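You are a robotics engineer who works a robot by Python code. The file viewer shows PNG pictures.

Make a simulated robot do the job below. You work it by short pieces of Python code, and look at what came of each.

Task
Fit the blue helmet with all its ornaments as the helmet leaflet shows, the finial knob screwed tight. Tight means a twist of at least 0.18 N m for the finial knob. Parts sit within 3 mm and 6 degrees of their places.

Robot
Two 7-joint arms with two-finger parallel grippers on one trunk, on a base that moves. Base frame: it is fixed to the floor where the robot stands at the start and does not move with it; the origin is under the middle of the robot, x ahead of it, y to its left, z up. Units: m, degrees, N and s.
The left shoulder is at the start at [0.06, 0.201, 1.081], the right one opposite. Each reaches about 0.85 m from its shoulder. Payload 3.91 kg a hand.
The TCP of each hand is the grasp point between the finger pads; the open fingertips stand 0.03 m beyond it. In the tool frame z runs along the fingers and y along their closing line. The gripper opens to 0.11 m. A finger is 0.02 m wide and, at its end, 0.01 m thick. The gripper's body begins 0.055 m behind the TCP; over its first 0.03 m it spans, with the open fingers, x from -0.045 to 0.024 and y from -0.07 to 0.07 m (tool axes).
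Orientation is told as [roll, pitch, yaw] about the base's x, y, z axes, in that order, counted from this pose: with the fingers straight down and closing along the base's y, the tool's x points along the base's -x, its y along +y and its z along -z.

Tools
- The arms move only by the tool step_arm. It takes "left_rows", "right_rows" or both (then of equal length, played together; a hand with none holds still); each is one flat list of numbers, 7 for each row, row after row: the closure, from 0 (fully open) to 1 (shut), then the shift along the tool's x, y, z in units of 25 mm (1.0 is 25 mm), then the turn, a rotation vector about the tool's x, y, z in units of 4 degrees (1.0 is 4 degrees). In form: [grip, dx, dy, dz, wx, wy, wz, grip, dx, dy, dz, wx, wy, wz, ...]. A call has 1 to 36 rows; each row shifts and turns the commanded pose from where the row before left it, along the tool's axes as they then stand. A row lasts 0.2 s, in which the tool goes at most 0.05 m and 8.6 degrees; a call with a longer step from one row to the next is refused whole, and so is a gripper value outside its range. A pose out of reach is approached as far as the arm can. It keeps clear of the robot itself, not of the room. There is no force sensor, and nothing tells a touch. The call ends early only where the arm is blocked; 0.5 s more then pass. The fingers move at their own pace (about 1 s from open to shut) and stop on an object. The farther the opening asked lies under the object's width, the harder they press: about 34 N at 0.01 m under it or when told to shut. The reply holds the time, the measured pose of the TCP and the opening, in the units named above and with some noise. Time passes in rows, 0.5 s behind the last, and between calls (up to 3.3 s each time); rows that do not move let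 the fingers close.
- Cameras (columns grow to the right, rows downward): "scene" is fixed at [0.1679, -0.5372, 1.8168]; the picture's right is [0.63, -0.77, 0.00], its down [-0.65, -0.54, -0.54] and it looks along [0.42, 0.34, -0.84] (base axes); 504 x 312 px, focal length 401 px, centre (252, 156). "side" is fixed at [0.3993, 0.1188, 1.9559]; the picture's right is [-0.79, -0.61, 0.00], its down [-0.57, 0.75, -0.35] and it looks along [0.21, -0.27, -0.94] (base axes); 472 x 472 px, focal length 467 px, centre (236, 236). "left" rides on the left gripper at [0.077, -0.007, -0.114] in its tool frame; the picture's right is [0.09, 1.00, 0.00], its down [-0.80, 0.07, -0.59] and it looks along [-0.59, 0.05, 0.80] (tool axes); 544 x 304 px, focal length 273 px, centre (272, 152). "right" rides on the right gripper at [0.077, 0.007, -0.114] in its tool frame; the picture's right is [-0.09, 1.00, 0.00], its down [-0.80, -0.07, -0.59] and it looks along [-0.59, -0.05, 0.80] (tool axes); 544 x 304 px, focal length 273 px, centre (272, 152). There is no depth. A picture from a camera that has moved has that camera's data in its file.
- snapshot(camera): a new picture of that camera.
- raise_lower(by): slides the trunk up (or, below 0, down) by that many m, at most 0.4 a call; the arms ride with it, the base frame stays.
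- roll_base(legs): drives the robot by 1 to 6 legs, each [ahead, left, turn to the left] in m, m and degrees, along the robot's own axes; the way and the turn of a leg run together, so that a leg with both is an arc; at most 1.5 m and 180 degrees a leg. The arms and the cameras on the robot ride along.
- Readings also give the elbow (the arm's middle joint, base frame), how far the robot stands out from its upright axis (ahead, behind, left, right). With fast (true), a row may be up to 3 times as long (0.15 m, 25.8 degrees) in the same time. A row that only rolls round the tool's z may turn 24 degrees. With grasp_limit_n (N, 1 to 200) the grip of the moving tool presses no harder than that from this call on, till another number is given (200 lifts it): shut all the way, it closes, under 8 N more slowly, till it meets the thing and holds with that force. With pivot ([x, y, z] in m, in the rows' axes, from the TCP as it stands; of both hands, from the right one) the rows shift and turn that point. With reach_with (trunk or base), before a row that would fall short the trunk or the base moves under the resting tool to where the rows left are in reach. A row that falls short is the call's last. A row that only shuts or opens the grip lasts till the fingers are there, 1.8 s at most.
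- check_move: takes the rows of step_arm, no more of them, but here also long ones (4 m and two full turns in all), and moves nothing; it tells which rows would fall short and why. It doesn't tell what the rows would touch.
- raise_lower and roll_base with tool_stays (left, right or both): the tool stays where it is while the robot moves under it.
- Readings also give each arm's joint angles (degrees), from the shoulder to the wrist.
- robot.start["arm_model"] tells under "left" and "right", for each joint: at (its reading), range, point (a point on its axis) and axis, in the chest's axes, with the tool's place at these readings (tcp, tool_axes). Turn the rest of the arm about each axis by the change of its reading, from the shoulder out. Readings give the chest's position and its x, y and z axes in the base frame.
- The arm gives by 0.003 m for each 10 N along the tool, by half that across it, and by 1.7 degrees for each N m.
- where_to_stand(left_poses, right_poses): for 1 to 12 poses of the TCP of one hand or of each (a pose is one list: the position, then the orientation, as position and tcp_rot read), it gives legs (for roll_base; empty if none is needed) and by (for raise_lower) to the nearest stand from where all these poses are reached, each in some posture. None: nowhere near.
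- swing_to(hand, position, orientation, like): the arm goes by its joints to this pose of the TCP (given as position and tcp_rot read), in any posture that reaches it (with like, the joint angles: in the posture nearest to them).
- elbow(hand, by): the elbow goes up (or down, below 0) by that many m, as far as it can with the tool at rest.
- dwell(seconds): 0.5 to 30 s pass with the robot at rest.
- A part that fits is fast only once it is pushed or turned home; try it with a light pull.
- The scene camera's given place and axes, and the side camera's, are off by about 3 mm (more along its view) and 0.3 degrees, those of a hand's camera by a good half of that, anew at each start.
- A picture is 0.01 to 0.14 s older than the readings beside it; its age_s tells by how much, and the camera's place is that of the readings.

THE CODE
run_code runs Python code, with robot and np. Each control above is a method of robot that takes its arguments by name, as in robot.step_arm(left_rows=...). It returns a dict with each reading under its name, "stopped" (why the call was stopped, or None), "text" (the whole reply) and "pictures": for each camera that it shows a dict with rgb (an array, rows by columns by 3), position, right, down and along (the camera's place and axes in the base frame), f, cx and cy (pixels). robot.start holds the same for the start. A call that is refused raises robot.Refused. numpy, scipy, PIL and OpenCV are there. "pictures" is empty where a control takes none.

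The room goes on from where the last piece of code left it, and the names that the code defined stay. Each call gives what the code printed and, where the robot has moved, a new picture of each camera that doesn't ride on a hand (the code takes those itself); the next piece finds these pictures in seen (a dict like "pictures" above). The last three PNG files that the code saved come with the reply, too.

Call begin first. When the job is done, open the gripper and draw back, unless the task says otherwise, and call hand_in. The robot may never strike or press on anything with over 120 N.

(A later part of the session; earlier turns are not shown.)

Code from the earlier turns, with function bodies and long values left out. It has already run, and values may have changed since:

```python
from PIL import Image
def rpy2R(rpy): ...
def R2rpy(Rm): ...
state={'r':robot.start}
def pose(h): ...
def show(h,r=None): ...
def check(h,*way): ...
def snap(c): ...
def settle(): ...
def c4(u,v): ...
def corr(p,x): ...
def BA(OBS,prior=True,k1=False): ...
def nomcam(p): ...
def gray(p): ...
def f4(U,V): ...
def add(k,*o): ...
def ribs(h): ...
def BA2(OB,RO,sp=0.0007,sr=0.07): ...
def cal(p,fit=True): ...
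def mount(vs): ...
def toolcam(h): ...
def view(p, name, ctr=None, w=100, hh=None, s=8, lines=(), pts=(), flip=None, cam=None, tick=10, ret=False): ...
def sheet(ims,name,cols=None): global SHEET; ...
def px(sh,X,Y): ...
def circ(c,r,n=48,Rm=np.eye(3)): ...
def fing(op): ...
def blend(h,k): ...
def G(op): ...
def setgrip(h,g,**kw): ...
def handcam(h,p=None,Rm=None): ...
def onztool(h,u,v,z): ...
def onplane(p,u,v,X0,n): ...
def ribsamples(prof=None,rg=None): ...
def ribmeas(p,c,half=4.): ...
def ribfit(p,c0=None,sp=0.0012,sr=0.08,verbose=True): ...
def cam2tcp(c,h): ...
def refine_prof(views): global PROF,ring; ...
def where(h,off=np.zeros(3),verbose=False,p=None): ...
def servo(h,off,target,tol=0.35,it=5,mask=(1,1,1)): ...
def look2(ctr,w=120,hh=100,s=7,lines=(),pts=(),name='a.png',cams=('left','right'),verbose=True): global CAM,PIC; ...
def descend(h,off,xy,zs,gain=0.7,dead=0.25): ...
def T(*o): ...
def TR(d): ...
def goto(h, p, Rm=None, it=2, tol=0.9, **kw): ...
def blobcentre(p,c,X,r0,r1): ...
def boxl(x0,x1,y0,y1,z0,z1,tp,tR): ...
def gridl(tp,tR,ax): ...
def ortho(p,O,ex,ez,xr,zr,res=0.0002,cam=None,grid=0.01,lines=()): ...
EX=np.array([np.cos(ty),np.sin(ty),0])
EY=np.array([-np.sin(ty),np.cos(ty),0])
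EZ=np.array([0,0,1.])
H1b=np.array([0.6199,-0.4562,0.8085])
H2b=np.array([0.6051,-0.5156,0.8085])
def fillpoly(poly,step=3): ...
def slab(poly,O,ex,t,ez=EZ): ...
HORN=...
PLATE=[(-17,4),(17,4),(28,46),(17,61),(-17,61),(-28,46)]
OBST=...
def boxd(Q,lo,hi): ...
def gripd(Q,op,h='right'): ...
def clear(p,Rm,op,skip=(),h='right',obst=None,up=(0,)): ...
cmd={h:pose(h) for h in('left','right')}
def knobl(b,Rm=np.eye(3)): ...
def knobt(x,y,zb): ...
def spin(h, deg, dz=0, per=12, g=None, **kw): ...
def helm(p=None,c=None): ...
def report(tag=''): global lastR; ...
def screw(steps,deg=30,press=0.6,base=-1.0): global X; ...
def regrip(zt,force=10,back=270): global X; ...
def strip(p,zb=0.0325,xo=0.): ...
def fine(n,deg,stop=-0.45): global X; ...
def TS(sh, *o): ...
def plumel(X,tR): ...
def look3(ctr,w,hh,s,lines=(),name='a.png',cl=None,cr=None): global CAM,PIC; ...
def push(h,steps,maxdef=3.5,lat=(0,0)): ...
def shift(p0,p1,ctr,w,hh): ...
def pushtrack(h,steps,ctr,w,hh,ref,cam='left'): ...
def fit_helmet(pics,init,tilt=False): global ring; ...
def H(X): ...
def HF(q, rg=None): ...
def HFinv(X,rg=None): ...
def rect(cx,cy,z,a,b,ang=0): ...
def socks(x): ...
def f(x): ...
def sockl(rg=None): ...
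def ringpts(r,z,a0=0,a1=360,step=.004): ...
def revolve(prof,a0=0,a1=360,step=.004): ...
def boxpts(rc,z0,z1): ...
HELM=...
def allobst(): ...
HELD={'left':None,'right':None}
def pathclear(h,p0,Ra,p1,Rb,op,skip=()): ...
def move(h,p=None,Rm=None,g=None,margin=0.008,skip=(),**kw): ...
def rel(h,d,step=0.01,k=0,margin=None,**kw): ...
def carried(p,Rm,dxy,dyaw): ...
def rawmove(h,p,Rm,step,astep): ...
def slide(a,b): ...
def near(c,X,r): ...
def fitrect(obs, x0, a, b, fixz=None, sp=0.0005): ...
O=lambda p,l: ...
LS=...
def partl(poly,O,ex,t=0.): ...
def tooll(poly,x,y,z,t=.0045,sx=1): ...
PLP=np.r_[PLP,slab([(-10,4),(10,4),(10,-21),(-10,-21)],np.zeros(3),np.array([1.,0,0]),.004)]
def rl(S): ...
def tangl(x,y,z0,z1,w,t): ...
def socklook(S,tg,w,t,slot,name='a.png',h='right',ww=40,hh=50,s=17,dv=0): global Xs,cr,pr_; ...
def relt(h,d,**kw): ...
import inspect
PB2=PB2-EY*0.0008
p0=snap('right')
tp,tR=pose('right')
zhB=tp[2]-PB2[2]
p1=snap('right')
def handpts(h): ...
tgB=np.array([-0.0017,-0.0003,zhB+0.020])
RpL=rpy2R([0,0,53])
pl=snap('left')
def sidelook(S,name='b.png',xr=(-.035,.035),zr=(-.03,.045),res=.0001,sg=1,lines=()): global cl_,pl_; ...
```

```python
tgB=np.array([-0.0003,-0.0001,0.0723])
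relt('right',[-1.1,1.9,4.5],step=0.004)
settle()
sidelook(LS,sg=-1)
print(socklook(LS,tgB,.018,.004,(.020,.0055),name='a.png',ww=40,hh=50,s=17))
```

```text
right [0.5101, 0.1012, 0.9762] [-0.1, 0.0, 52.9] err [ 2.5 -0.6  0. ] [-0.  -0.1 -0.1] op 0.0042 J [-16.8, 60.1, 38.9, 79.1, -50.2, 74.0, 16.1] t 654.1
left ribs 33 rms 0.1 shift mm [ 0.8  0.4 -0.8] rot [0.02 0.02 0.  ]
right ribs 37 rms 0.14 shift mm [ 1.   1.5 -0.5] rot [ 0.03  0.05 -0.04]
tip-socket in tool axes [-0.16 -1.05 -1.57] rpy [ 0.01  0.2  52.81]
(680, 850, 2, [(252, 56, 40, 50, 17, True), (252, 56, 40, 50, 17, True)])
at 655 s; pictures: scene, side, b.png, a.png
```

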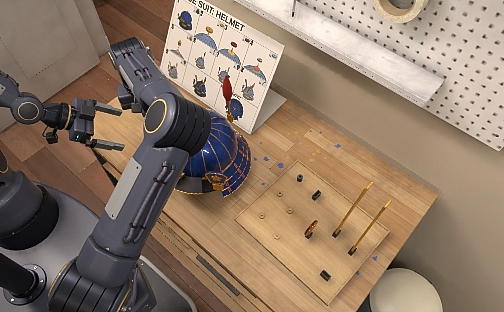

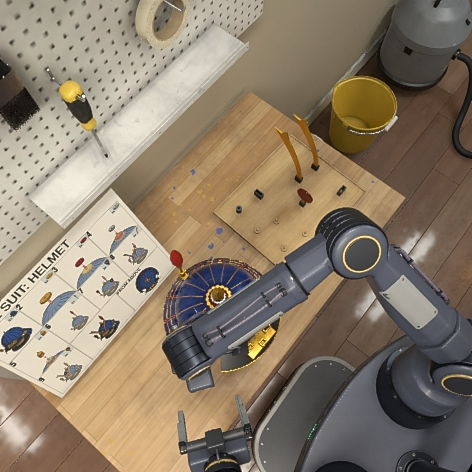

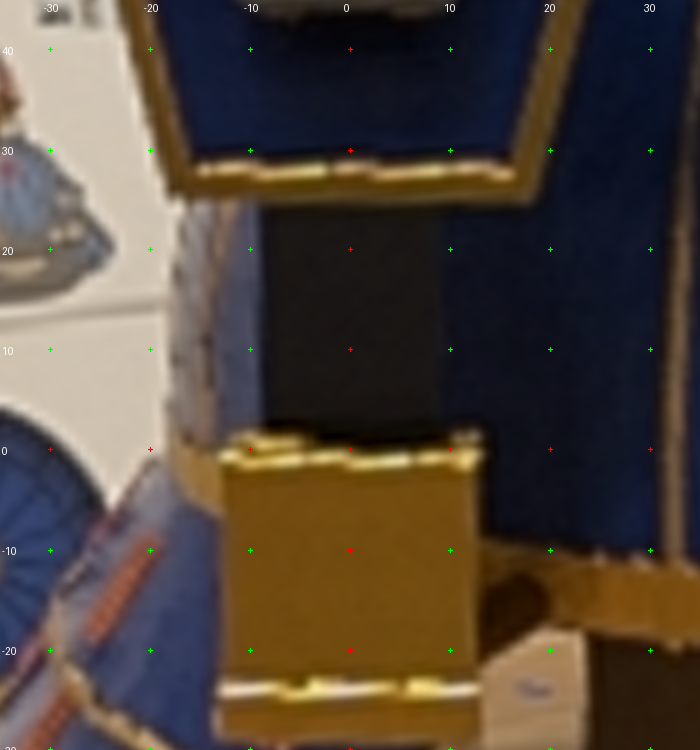

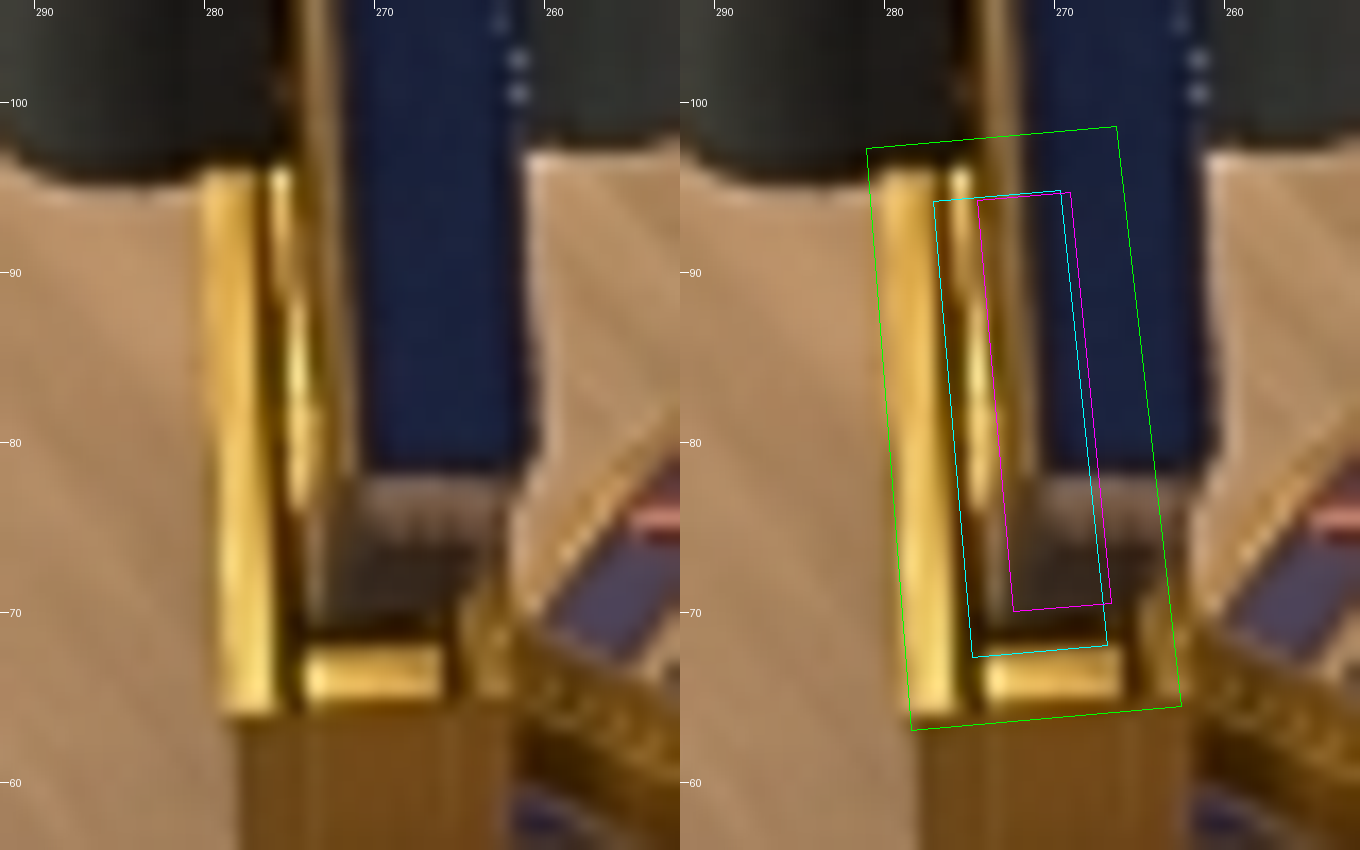

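```python
relt('right',[0,0.5,2.5],step=0.003)
push('right',[2,2],maxdef=3)
sidelook(LS,sg=-1)
print(socklook(LS,tgB,.018,.004,(.020,.0055),name='a.png',ww=40,hh=50,s=17))
```

```text
right [0.5107, 0.1013, 0.9721] [-0.1, 0.0, 52.9] err [ 3.5 -0.8 -1.6] [-0.  -0.1 -0.1] op 0.0042 J [-16.9, 60.4, 38.7, 79.1, -50.3, 73.7, 16.3] t 655.1
  z 0.9732 cmd 0.9717 err [ 2.3 -1.7  1.5] [-0.4, 0.1, 52.8] 0.0042
  z 0.9716 cmd 0.9697 err [ 4.1 -1.   1.9] [-0.5, 0.0, 52.8] 0.0042
left ribs 32 rms 0.08 shift mm [ 0.7  0.4 -0.8] rot [0.02 0.02 0.  ]
right ribs 38 rms 0.13 shift mm [ 1.4 -0.  -1.4] rot [ 0.06  0.04 -0.04]
tip-socket in tool axes [-0.07 -0.16  2.42] rpy [-0.47  0.07 52.84]
(680, 850, 2, [(251, 59, 40, 50, 17, True), (251, 59, 40, 50, 17, True)])
at 656 s; pictures: scene, side, b.png, a.png
```

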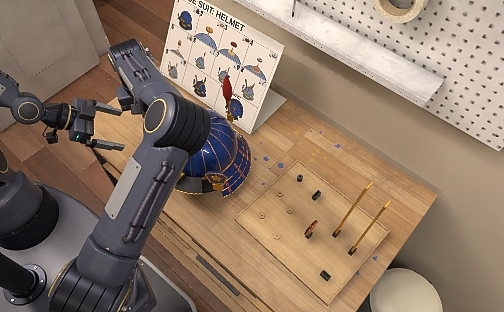

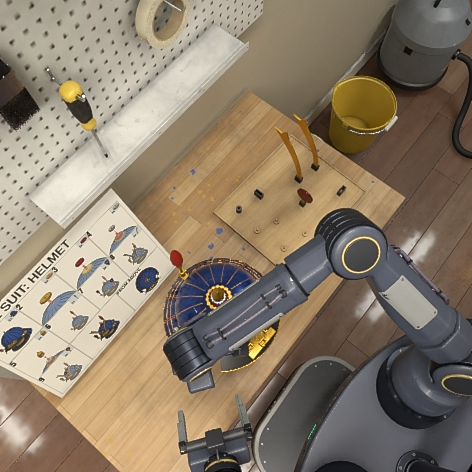

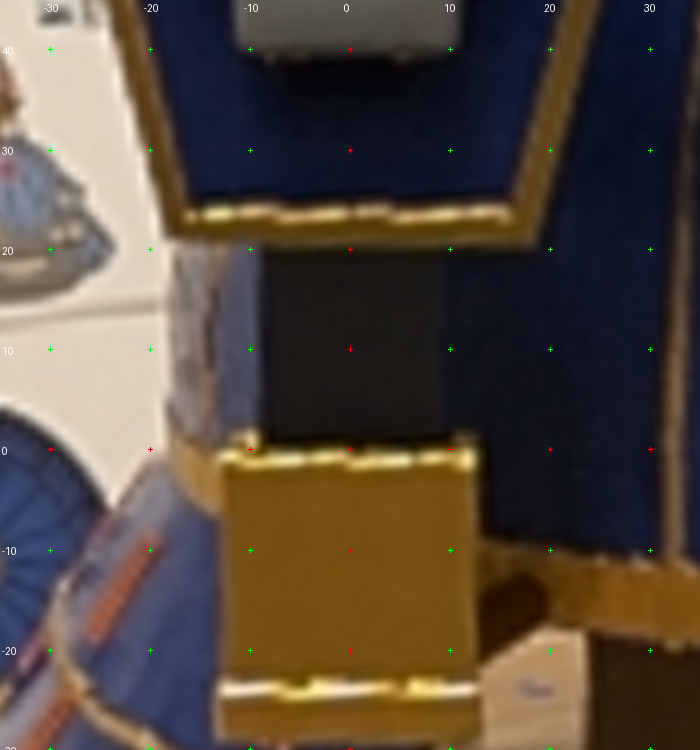

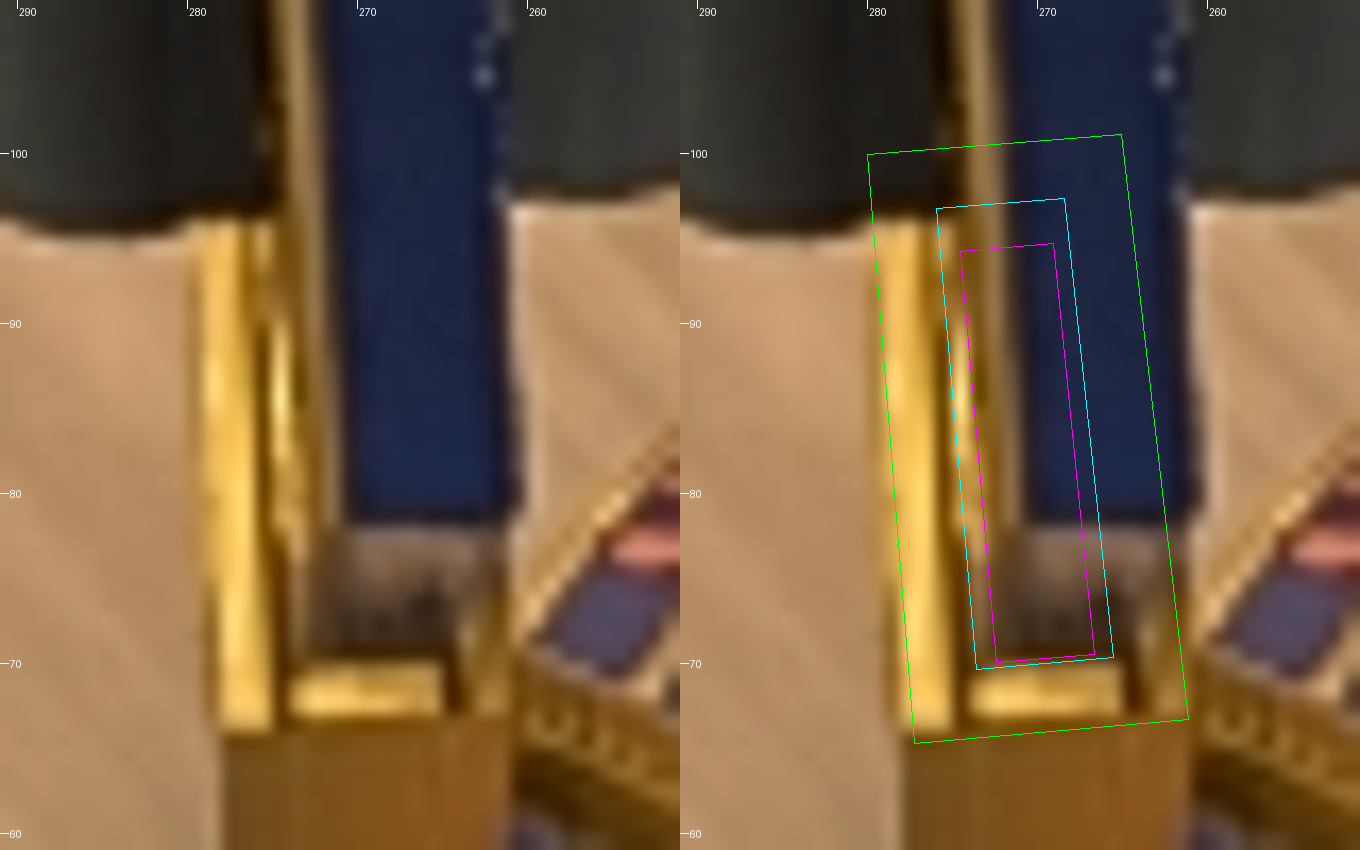

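```python
relt('right',[0,-1.2,0.5],step=0.003)
X,tR,c,p=where('right',tgB);print(tR.T@(X-LS[:3])*1e3,R2rpy(tR))
for d in (2,3,3):
    push('right',[d],maxdef=3)
    X,tR,c,p=where('right',tgB);print(tR.T@(X-LS[:3])*1e3,R2rpy(tR))
    if pose('right')[0][2]-cmd['right'][0][2]>0.0035: break
sidelook(LS,sg=-1)
```

```text
right [0.5096, 0.1018, 0.9709] [-0.6, 0.1, 52.9] err [1.5 0.4 1.7] [-0.4 -0.4 -0.1] op 0.0042 J [-17.0, 60.4, 38.4, 79.7, -50.6, 73.2, 16.7] t 656.6
[0.5071 0.0554 3.5766] [-0.2874  0.2086 52.9233]
  z 0.9682 cmd 0.9672 err [ 1.7 -0.7  1. ] [-0.2, 0.2, 52.9] 0.0042
[-0.2954 -0.6169  6.1816] [-0.0964  0.1784 52.8721]
  z 0.9644 cmd 0.9642 err [ 1.4 -1.   0.2] [-0.1, 0.1, 52.9] 0.0042
[ 0.254  -0.4446  8.7131] [-0.0045  0.2027 52.8407]
  z 0.9613 cmd 0.9612 err [ 2.1 -1.2  0.1] [-0.1, 0.1, 52.9] 0.0042
[-0.377  -0.7045 12.8486] [-0.0578  0.1853 52.958 ]
left ribs 33 rms 0.07 shift mm [ 0.8  0.4 -1. ] rot [0.02 0.02 0.  ]
at 659 s; pictures: scene, side, b.png
```

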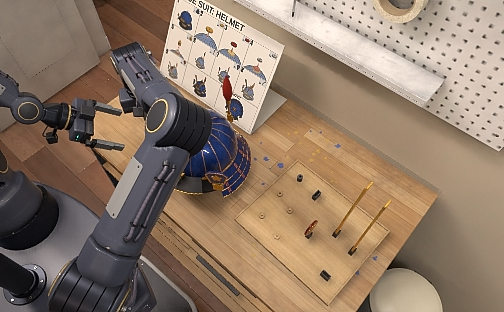

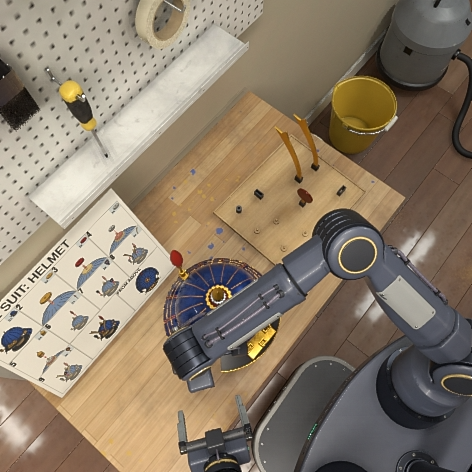

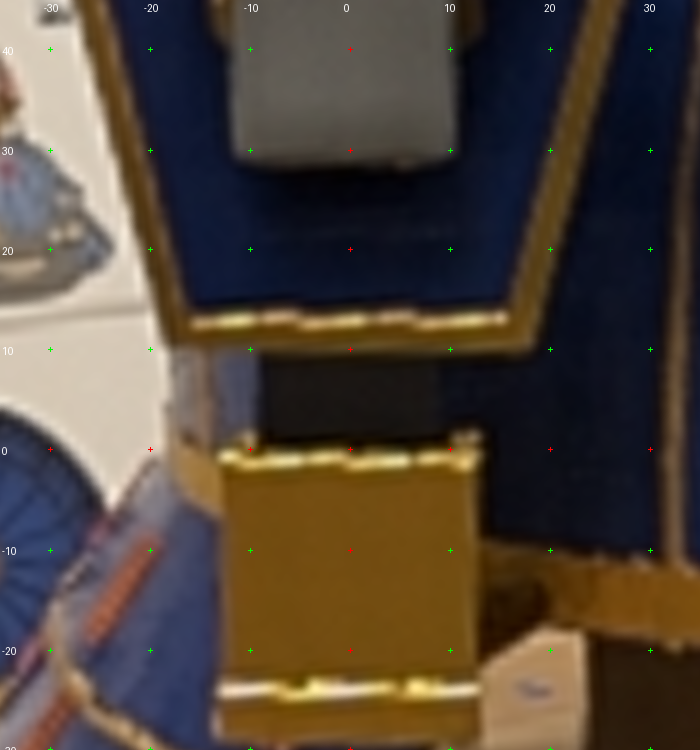

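```python
for d in (3,3,2,2,2,2,1.5):
    push('right',[d],maxdef=9)
    X,tR,c,p=where('right',tgB);print(tR.T@(X-LS[:3])*1e3,R2rpy(tR))
    if pose('right')[0][2]-cmd['right'][0][2]>0.0052: break
sidelook(LS,sg=-1)
```

```text
z 0.9578 cmd 0.9582 err [ 2.2 -0.9 -0.4] [-0.2, 0.1, 52.9] 0.0042
[-0.2708 -0.1236 14.2605] [-0.0388  0.1569 52.9565]
  z 0.9556 cmd 0.9552 err [ 0.7 -0.8  0.4] [-0.2, 0.1, 52.9] 0.0042
[ 0.1355 -0.4313 18.4161] [-0.2129  0.124  52.8925]
  z 0.9529 cmd 0.9532 err [ 2.1 -0.4 -0.3] [-0.1, 0.1, 52.9] 0.0042
[-0.2696 -0.5904 20.6433] [-0.0703  0.2302 52.9182]
  z 0.9526 cmd 0.9512 err [ 2.2 -0.2  1.4] [-0.1, 0.2, 52.9] 0.0042
[-0.3664 -0.6311 21.1451] [-0.0714  0.2658 52.909 ]
  z 0.9526 cmd 0.9492 err [ 2.2 -0.2  3.4] [-0.2, 0.2, 52.9] 0.0042
[-0.5506 -0.7855 21.3341] [-0.0975  0.2977 52.8939]
  z 0.9525 cmd 0.9472 err [ 2.3 -0.1  5.3] [-0.2, 0.2, 52.9] 0.0042
[-0.49   -0.4904 21.0516] [-0.1176  0.3322 52.9142]
left ribs 33 rms 0.08 shift mm [ 0.8  0.3 -0.9] rot [ 0.02  0.02 -0.  ]
at 662 s; pictures: scene, side, b.png
```

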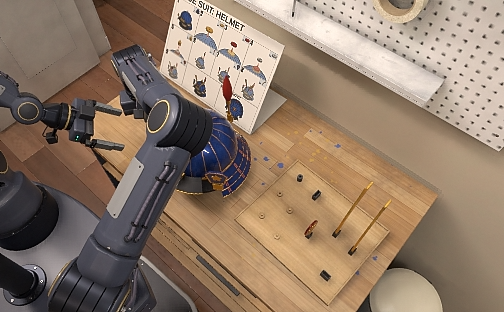

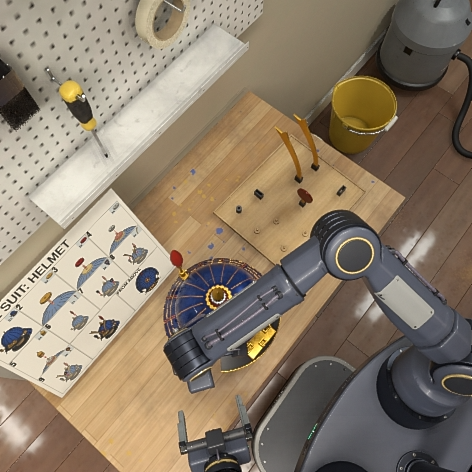

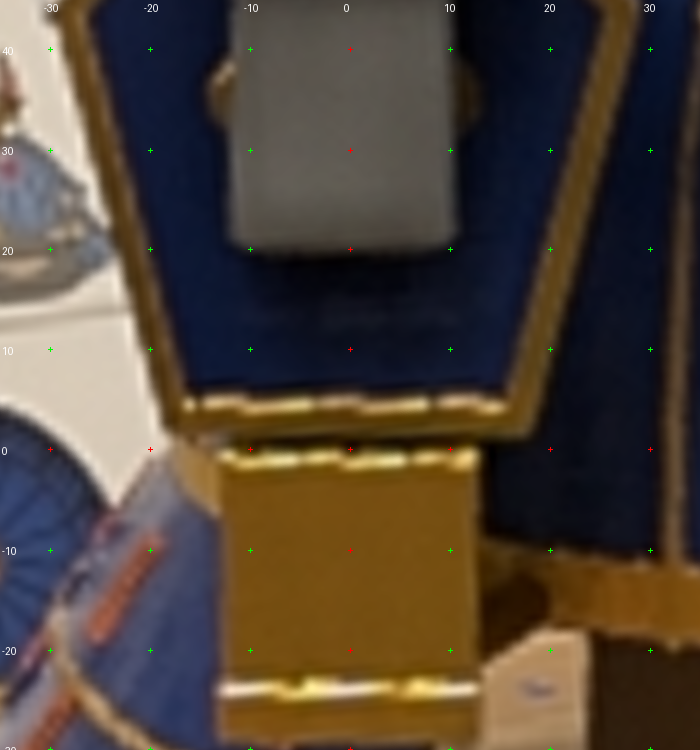

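```python
rel('right',[0,0,5],step=0.003)
setgrip('right',G(0.022));HELD['right']=None
print(socklook(LS,tgB,.018,.004,(.020,.0055),name='a.png',ww=70,hh=90,s=9))
rel('right',[0,0,75],step=0.012)
a=LS[3];exL=np.array([-np.sin(a),np.cos(a),0])
HELM['plateB']=HFinv(np.r_[slab(PLATE,LS[:3]-[0,0,.001],exL,.010),slab(PLATE,LS[:3]-[0,0,.001],exL,.002)])
settle()
sidelook(LS,sg=-1,xr=(-.04,.04),zr=(-.03,.07),res=.00013)
print(socklook(LS,tgB,.018,.004,(.020,.0055),name='c.png',ww=70,hh=90,s=9,dv=20))
```

```text
right [0.5104, 0.1011, 0.9526] [-0.1, 0.1, 52.9] err [ 2.3 -0.3  0.4] [-0.1  0.  -0.1] op 0.0042 J [-16.0, 62.2, 38.6, 80.1, -52.1, 71.8, 17.2] t 662.5
right opening 0.0221 [0.5104, 0.0994, 0.9512] [-0.1, 0.2, 52.9] None
right ribs 15 rms 0.16 shift mm [ 0.7  1.1 -1.5] rot [ 0.02  0.02 -0.01]
tip-socket in tool axes [ 0.23 -0.32 22.77] rpy [-0.02  0.16 52.92]
(630, 810, 2, [(236, 52, 70, 90, 9, True), (236, 52, 70, 90, 9, True)])
right [0.509, 0.1024, 1.0283] [0.0, 0.1, 52.9] err [0.9 1.  1.1] [-0.1  0.1 -0.1] op 0.0221 J [-18.5, 56.4, 40.9, 75.4, -47.0, 80.3, 14.1] t 665.3
left ribs 32 rms 0.07 shift mm [ 0.7  0.5 -0.9] rot [0.02 0.02 0.  ]
right ribs 60 rms 0.14 shift mm [ 0.9 -0.1 -1.8] rot [ 0.07  0.04 -0.03]
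tip-socket in tool axes [  0.04   0.99 -53.73] rpy [ 0.05  0.18 52.91]
(630, 810, 2, [(235, 33, 70, 90, 9, True), (235, 33, 70, 90, 9, True)])
at 666 s; pictures: scene, side, a.png, b.png, c.png
```

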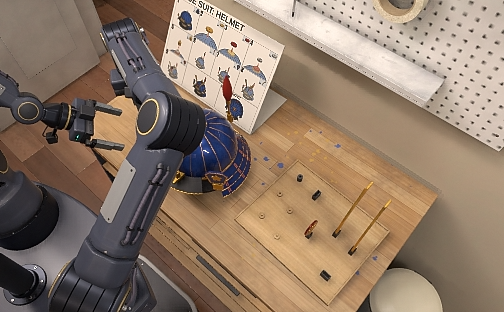

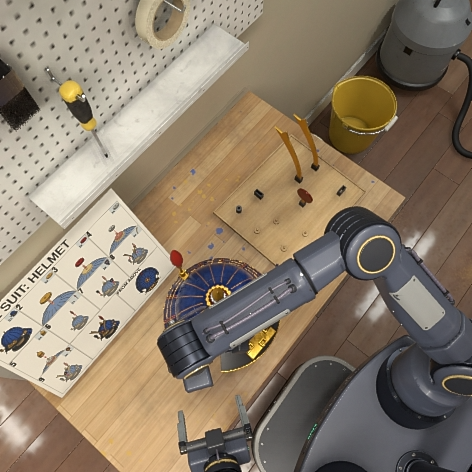

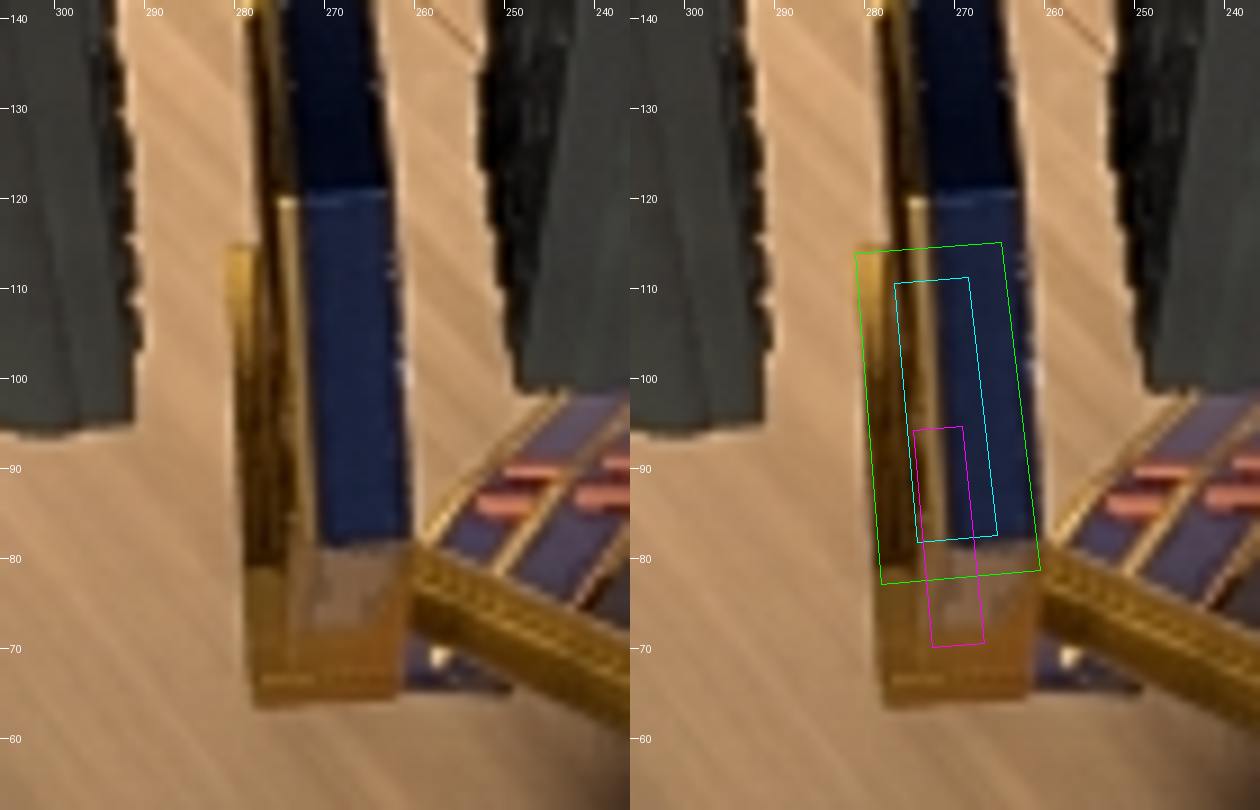

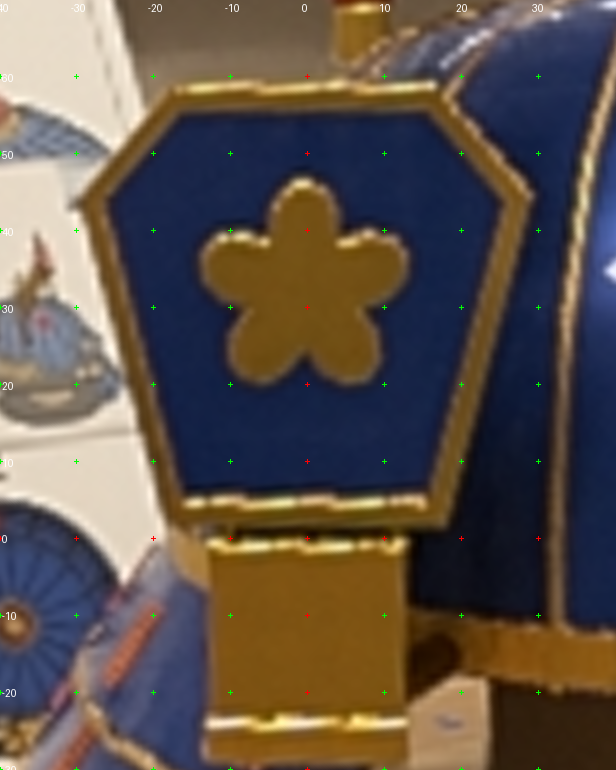

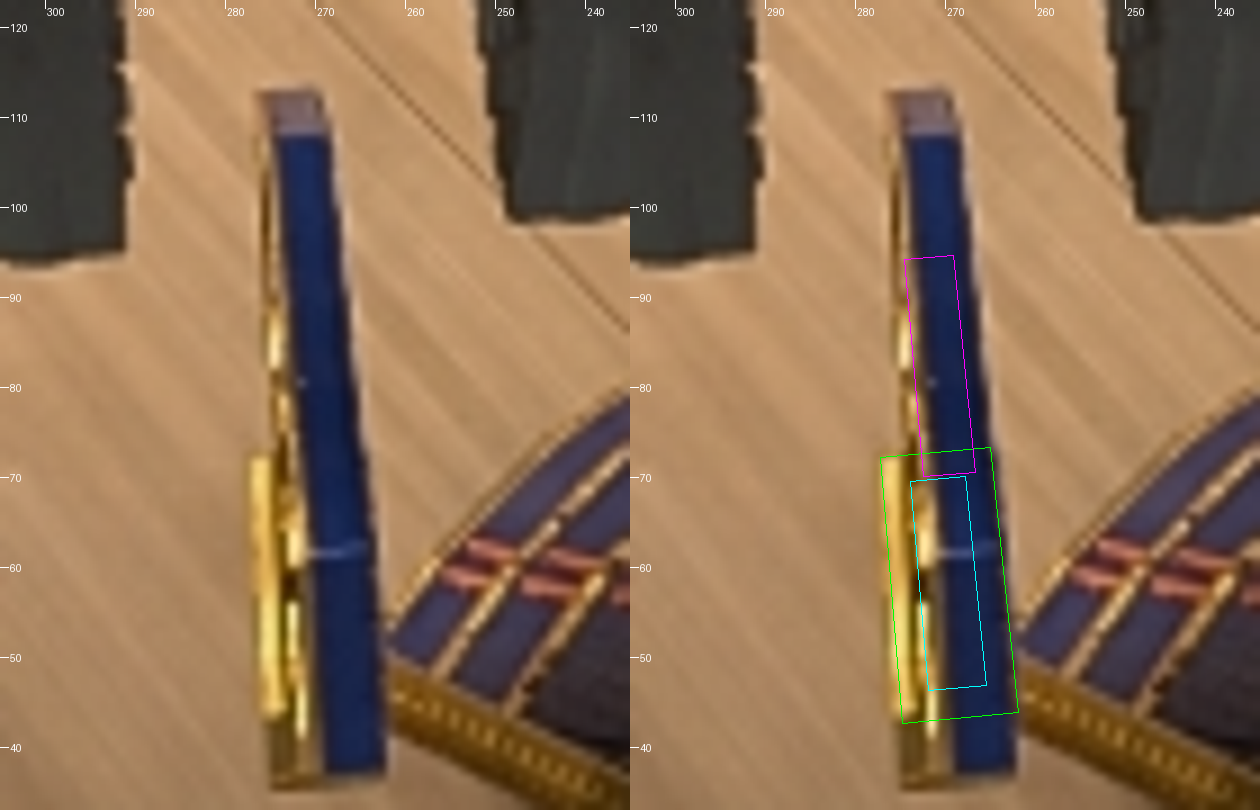

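```python
move('right',[0.47,0.06,1.08],[0,0,53])
move('right',[0.41,-0.08,1.10],[0,0,10])
move('right',[0.52,-0.36,1.10],[0,0,-5.2])
Rh=rpy2R([0,12,-5.2]);print(Rh)
def hg(Hb,x=0.050,z=0.113): return Hb+EX*x+EZ*z
print(clear(hg(H1b),Rh,0.024),clear(hg(H1b),Rh,0.024,skip=('horn1',)))
move('right',hg(H1b)+[0,0,0.095],Rh,g=G(0.026),step=0.025)
settle();p=snap('right')
L=partl(HORN,H1b,EX,.005)+partl(HORN,H2b,EX,.005)
sheet([view(p,None,(272,100),200,200,4),view(p,None,(272,100),200,200,4,lines=L)],'a.png')
```

```text
[clear (0.0362, 'plateB', 'tip', np.float64(0.0)) ] right [0.4728, 0.0584, 1.0814] [-0.1, 0.1, 53.0] err [ 2.8 -1.6  1.4] [-0.1 -0.   0. ] op 0.0221 J [-14.0, 45.5, 45.6, 84.3, -42.5, 83.3, 15.1] t 666.9
[clear (0.086, 'knob', 'tip', np.float64(0.29)) ] right [0.412, -0.0811, 1.0977] [0.0, 0.2, 9.5] err [ 2.  -1.1 -2.3] [-0.   0.2 -0.5] op 0.0221 J [2.0, 17.6, 42.3, 107.2, -27.8, 75.6, 41.6] t 668.9
[clear (9,) ] right [0.5201, -0.3585, 1.0995] [-0.1, 0.0, -5.4] err [ 0.1  1.5 -0.5] [-0.1  0.  -0.2] op 0.0221 J [30.6, 18.6, 27.4, 83.8, -29.0, 79.3, 6.1] t 672.0
[[-0.9741  0.0906 -0.2071]
 [ 0.0887  0.9959  0.0188]
 [ 0.2079  0.     -0.9781]]
(0.0095, 'horn1', 'fing', 0) (0.0128, 'horn2', 'body', 0)
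[clear (0.0259, 'horn1', 'tip', np.float64(1.0)) ] !!! off target [-8.6942  4.4316  4.9   ] None
right [0.661, -0.4563, 1.0214] [0.0, 11.4, -5.3] err [-8.7  4.4  4.9] [-0.1 -0.6 -0.1] op 0.0259 J [18.6, 68.9, 16.8, 2.1, -39.8, 112.6, -19.2] t 674.2
at 675 s; pictures: scene, side, a.png
```

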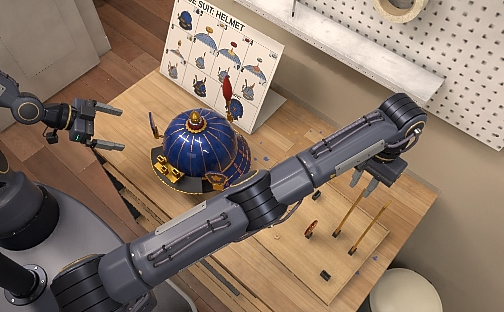

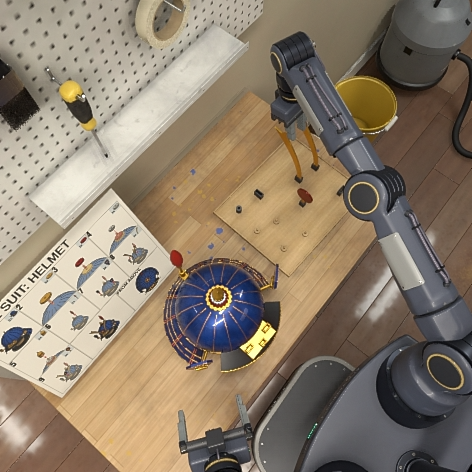

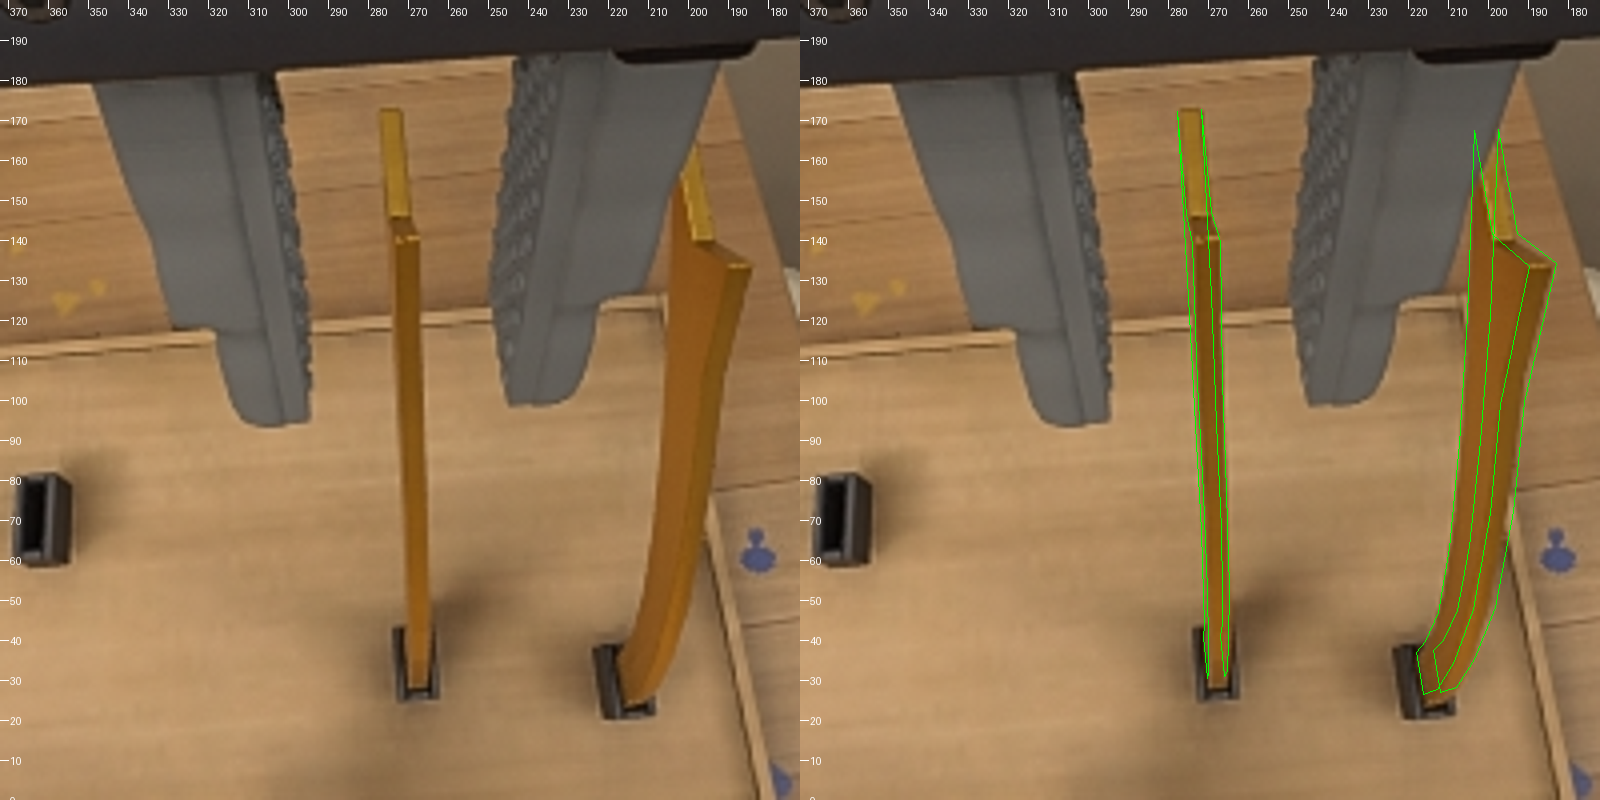

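```python
r=state['r'];print({k:v for k,v in r.items() if k not in('pictures','text')})
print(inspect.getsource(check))
for tilt in (12,8):
    print(check('right',hg(H1b),rpy2R([0,tilt,-5.2])))
print(robot.where_to_stand(right_poses=[list(hg(H1b)+[0,0,.06])+[0,12,-5.2],list(hg(H2b)+[0,0,.09])+[0,12,-5.2],list(hg(H2b))+[0,12,-5.2]])['text'])
print(robot.start['arm_model']['right'])
```

```text
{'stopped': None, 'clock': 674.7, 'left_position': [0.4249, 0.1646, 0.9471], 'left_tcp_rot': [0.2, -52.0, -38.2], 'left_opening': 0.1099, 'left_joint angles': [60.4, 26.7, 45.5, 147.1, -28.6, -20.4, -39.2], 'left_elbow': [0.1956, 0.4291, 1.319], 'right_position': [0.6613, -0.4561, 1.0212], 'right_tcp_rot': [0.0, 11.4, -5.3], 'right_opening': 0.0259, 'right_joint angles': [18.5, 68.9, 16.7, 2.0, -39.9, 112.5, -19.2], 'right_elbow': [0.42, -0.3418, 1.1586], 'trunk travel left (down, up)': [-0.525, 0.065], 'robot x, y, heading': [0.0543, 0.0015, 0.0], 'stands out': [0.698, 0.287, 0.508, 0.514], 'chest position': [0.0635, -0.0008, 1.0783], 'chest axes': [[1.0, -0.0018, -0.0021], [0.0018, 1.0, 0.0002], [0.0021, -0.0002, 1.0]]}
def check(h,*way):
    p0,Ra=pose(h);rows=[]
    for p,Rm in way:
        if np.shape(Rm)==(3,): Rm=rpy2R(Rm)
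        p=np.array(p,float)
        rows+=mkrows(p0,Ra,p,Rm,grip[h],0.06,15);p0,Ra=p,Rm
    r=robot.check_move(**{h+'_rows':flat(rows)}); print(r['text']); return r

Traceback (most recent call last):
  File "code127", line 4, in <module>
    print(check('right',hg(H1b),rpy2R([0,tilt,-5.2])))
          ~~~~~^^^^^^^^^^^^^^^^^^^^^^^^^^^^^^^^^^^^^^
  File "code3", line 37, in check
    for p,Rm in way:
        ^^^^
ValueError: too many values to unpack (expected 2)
at 675 s; pictures: none, as the robot has not moved
```

```python
for tilt in (12,6):
    for Hb in (H1b,H2b):
        print('tilt',tilt);check('right',(hg(Hb)+[0,0,.06],[0,tilt,-5.2]),(hg(Hb),[0,tilt,-5.2]))
print(robot.where_to_stand(right_poses=[list(map(float,hg(H1b)+[0,0,.06]))+[0,12,-5.2],list(map(float,hg(H2b)+[0,0,.09]))+[0,12,-5.2],list(map(float,hg(H2b)))+[0,12,-5.2]])['text'])
print(robot.start['arm_model']['right'])
```

```text
tilt 12
right hand would fall short: row 1 (row 1: joint 4 at its end (1 is at the shoulder); short by 0.019 m and 0.0 degrees; another posture of the arm reaches the last pose; with reach_with the robot looks for a place from which the rows are in reach)
tilt 12
right hand would fall short: row 1, 2 (row 1: joint 4 at its end (1 is at the shoulder); short by 0.031 m and 0.0 degrees; no clear posture reaches the last pose from here; it does with the base 0.1 m ahead and 0.0 to the left; it does with the tool turned by [-3.0, -30.0, 0.0] degrees about the base axes; with reach_with the robot looks for a place from which the rows are in reach)
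tilt 6
every row is in reach
tilt 6
every row is in reach
legs: [[0.0, -0.225, 0.0], [0.0, 0.0, 30.0]]
by: 0.0
{'at': [30.55, -8.98, 21.57, 86.0, -16.65, 98.68, -12.11], 'range': [[-129.0, 129.0], [-84.0, 118.0], [-147.0, 147.0], [2.0, 152.0], [-164.0, 164.0], [-115.0, 115.0], [-172.0, 172.0]], 'point': [[0.0591, -0.1455, -0.1508], [0.059, -0.2006, 0.0004], [0.0453, -0.2273, 0.0973], [0.0133, -0.2896, 0.3233], [0.1097, -0.3105, 0.3385], [0.3147, -0.3548, 0.3708], [0.3148, -0.3548, 0.3008]], 'axis': [[0.0009, 0.3422, -0.9396], [0.5081, 0.8092, 0.2952], [-0.1354, -0.2634, 0.9552], [0.1597, 0.9456, 0.2834], [0.966, -0.2088, 0.1524], [0.2113, 0.9774, 0.0002], [0.0015, -0.0001, -1.0]], 'slides': [False, False, False, False, False, False, False], 'tcp': [0.315, -0.3548, 0.1658], 'tool_axes': [[-1.0, 0.0015, -0.0015], [0.0015, 1.0, -0.0001], [0.0015, -0.0001, -1.0]]}
at 675 s; pictures: scene, side
```

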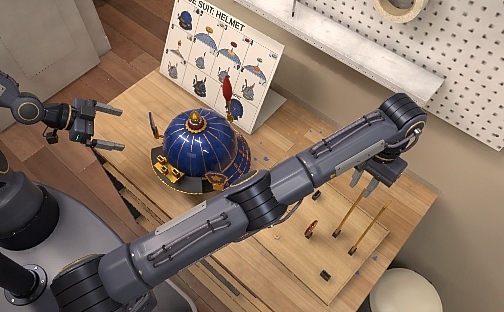

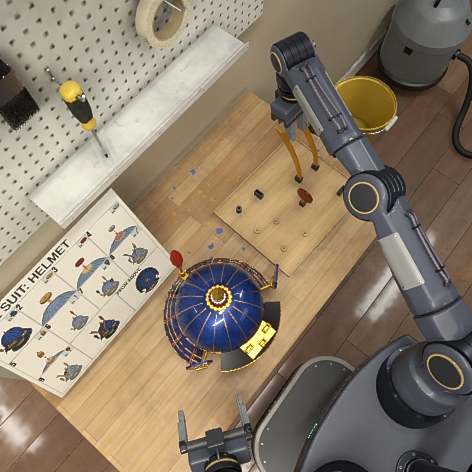

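```python
print(OBST['shelf'].min(0),OBST['shelf'].max(0))
move('right',[0.57,-0.42,1.06],[0,0,-5.2],step=0.02)
move('right',[0.57,-0.42,1.06],[0,0,-95.2],astep=8)
move('right',[0.57,-0.42,1.06],[0,0,-185.2],astep=8)
Rh=rpy2R([0,-7,-185.2]);print(Rh)
print(clear(hg(H1b),Rh,0.024),clear(hg(H1b),Rh,0.024,skip=('horn1',)))
check('right',(hg(H1b)+[0,0,.085],Rh),(hg(H1b),Rh))
check('right',(hg(H2b)+[0,0,.085],Rh),(hg(H2b),Rh))
```

```text
[ 0.8144 -0.48    1.15  ] [0.854 0.24  1.19 ]
[clear (0.034, 'horn1', 'tip', np.float64(0.0)) ] right [0.5681, -0.4208, 1.0609] [0.1, 0.0, -5.1] err [-1.9 -0.8  0.9] [ 0.1 -0.   0.1] op 0.0259 J [33.8, 30.6, 26.7, 69.9, -33.3, 79.8, -0.6] t 677.2
[clear (9,) ] right [0.5711, -0.4188, 1.061] [0.0, 0.2, -95.2] err [1.1 1.2 1. ] [ 0.2 -0.  -0. ] op 0.0259 J [23.9, 29.0, 10.6, 69.9, -25.0, 77.1, 84.8] t 680.0
[clear (9,) ] right [0.5712, -0.4219, 1.0606] [0.1, 0.0, 174.9] err [ 1.2 -1.9  0.6] [-0.1  0.   0.1] op 0.0259 J [13.4, 29.0, -6.3, 69.6, -16.5, 75.5, 169.5] t 682.8
[[ 0.9885 -0.0906 -0.1214]
 [-0.09   -0.9959  0.011 ]
 [-0.1219  0.     -0.9925]]
(0.0095, 'horn1', 'fing', 0) (0.0127, 'horn2', 'body', 0)
every row is in reach
right hand would fall short: row 3 (row 3: joint 4 at its end (1 is at the shoulder); short by 0.007 m and 0.0 degrees; another posture of the arm reaches the last pose; with reach_with the robot looks for a place from which the rows are in reach)
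at 683 s; pictures: scene, side
```

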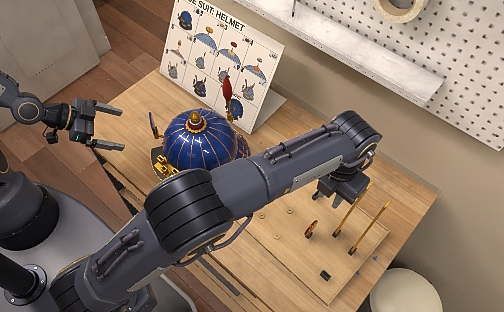

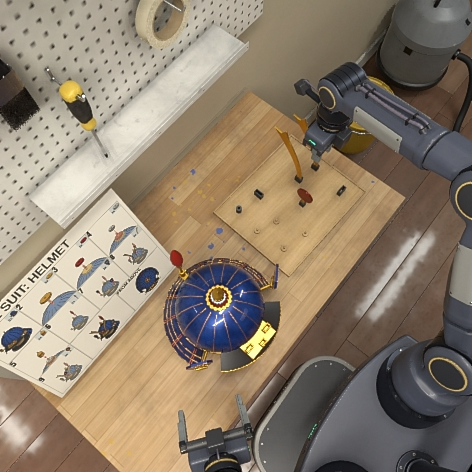

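```python
move('right',hg(H1b)+[0,0,0.08],Rh,step=0.02)
settle();p=snap('right')
def holdl(Hb,a=.010,b=.0053): return (rect(Hb[0],Hb[1],Hb[2],a,b,np.radians(-5.2)),(255,0,255))
L=partl(HORN,H1b,EX,.0045)+partl(HORN,H2b,EX,.0045)+[holdl(H1b),holdl(H2b)]
sheet([view(p,None,(285,105),130,150,6),view(p,None,(285,105),130,150,6,lines=L)],'a.png')
```

```text
[clear (0.0153, 'horn1', 'tip', np.float64(1.0)) ] right [0.6708, -0.4604, 1.0031] [-0.1, -6.8, 174.9] err [1.1 0.3 1.6] [ 0.1 -0.2  0.1] op 0.0259 J [18.4, 62.6, -5.1, 17.6, -16.1, 99.0, 162.7] t 684.6
at 685 s; pictures: scene, side, a.png
```

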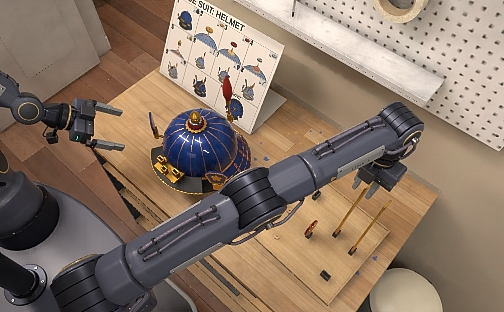

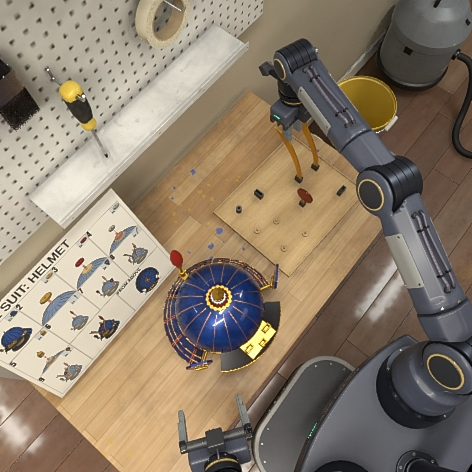

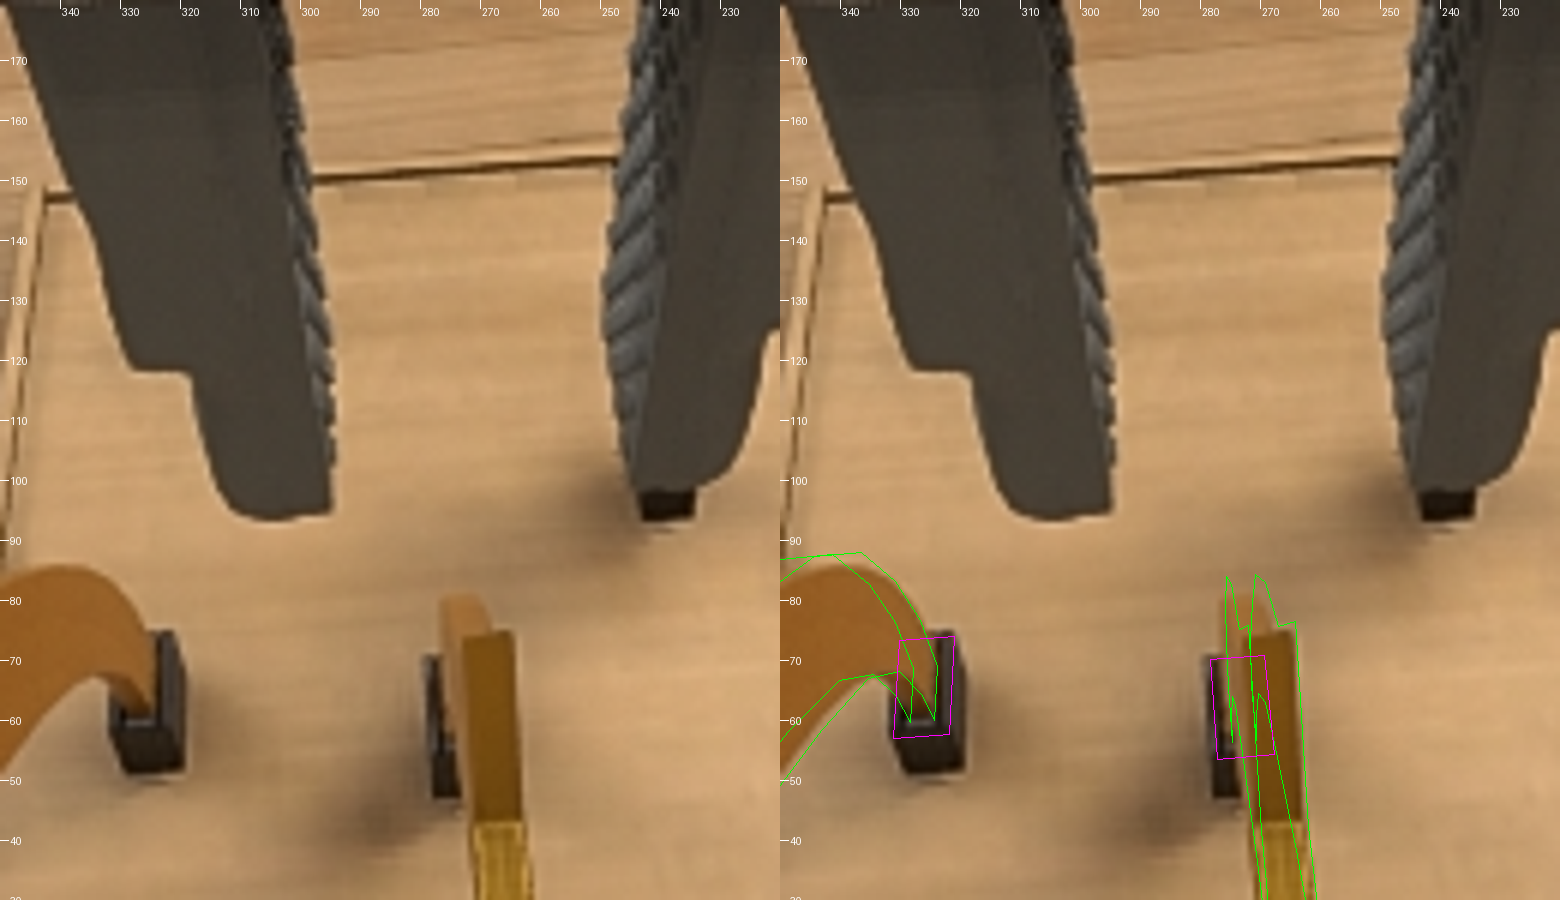

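```python
H1c=H1b-EY*0.0006
move('right',hg(H1c)+[0,0,0.03],Rh,step=0.01,margin=0.005)
move('right',hg(H1c),Rh,step=0.006,margin=0.005)
settle();p=snap('right');tp,tR=pose('right');print((H1c-tp)@tR*1e3)
L=partl(HORN,H1c,EX,.0045)+partl(HORN,H2b,EX,.0045)+[holdl(H1c),holdl(H2b)]
sheet([view(p,None,(272,110),110,160,6),view(p,None,(272,110),110,160,6,lines=L)],'a.png')
```

```text
[clear (0.0098, 'horn1', 'tip', np.float64(1.0)) ] right [0.6721, -0.4588, 0.9514] [-0.1, -6.8, 174.9] err [ 2.5  2.5 -0.1] [ 0.1 -0.2  0.1] op 0.0259 J [19.6, 63.2, -5.4, 25.4, -15.6, 90.5, 163.9] t 686.6
[clear (0.0098, 'horn1', 'tip', np.float64(1.0)) ] right [0.6688, -0.4612, 0.9215] [-0.1, -6.7, 174.9] err [-0.8  0.1  0. ] [ 0.1 -0.3  0.1] op 0.0259 J [20.4, 64.1, -5.6, 28.8, -15.4, 86.1, 164.2] t 688.1
[-35.3417  -0.0532 118.0297]
at 689 s; pictures: scene, side, a.png
```

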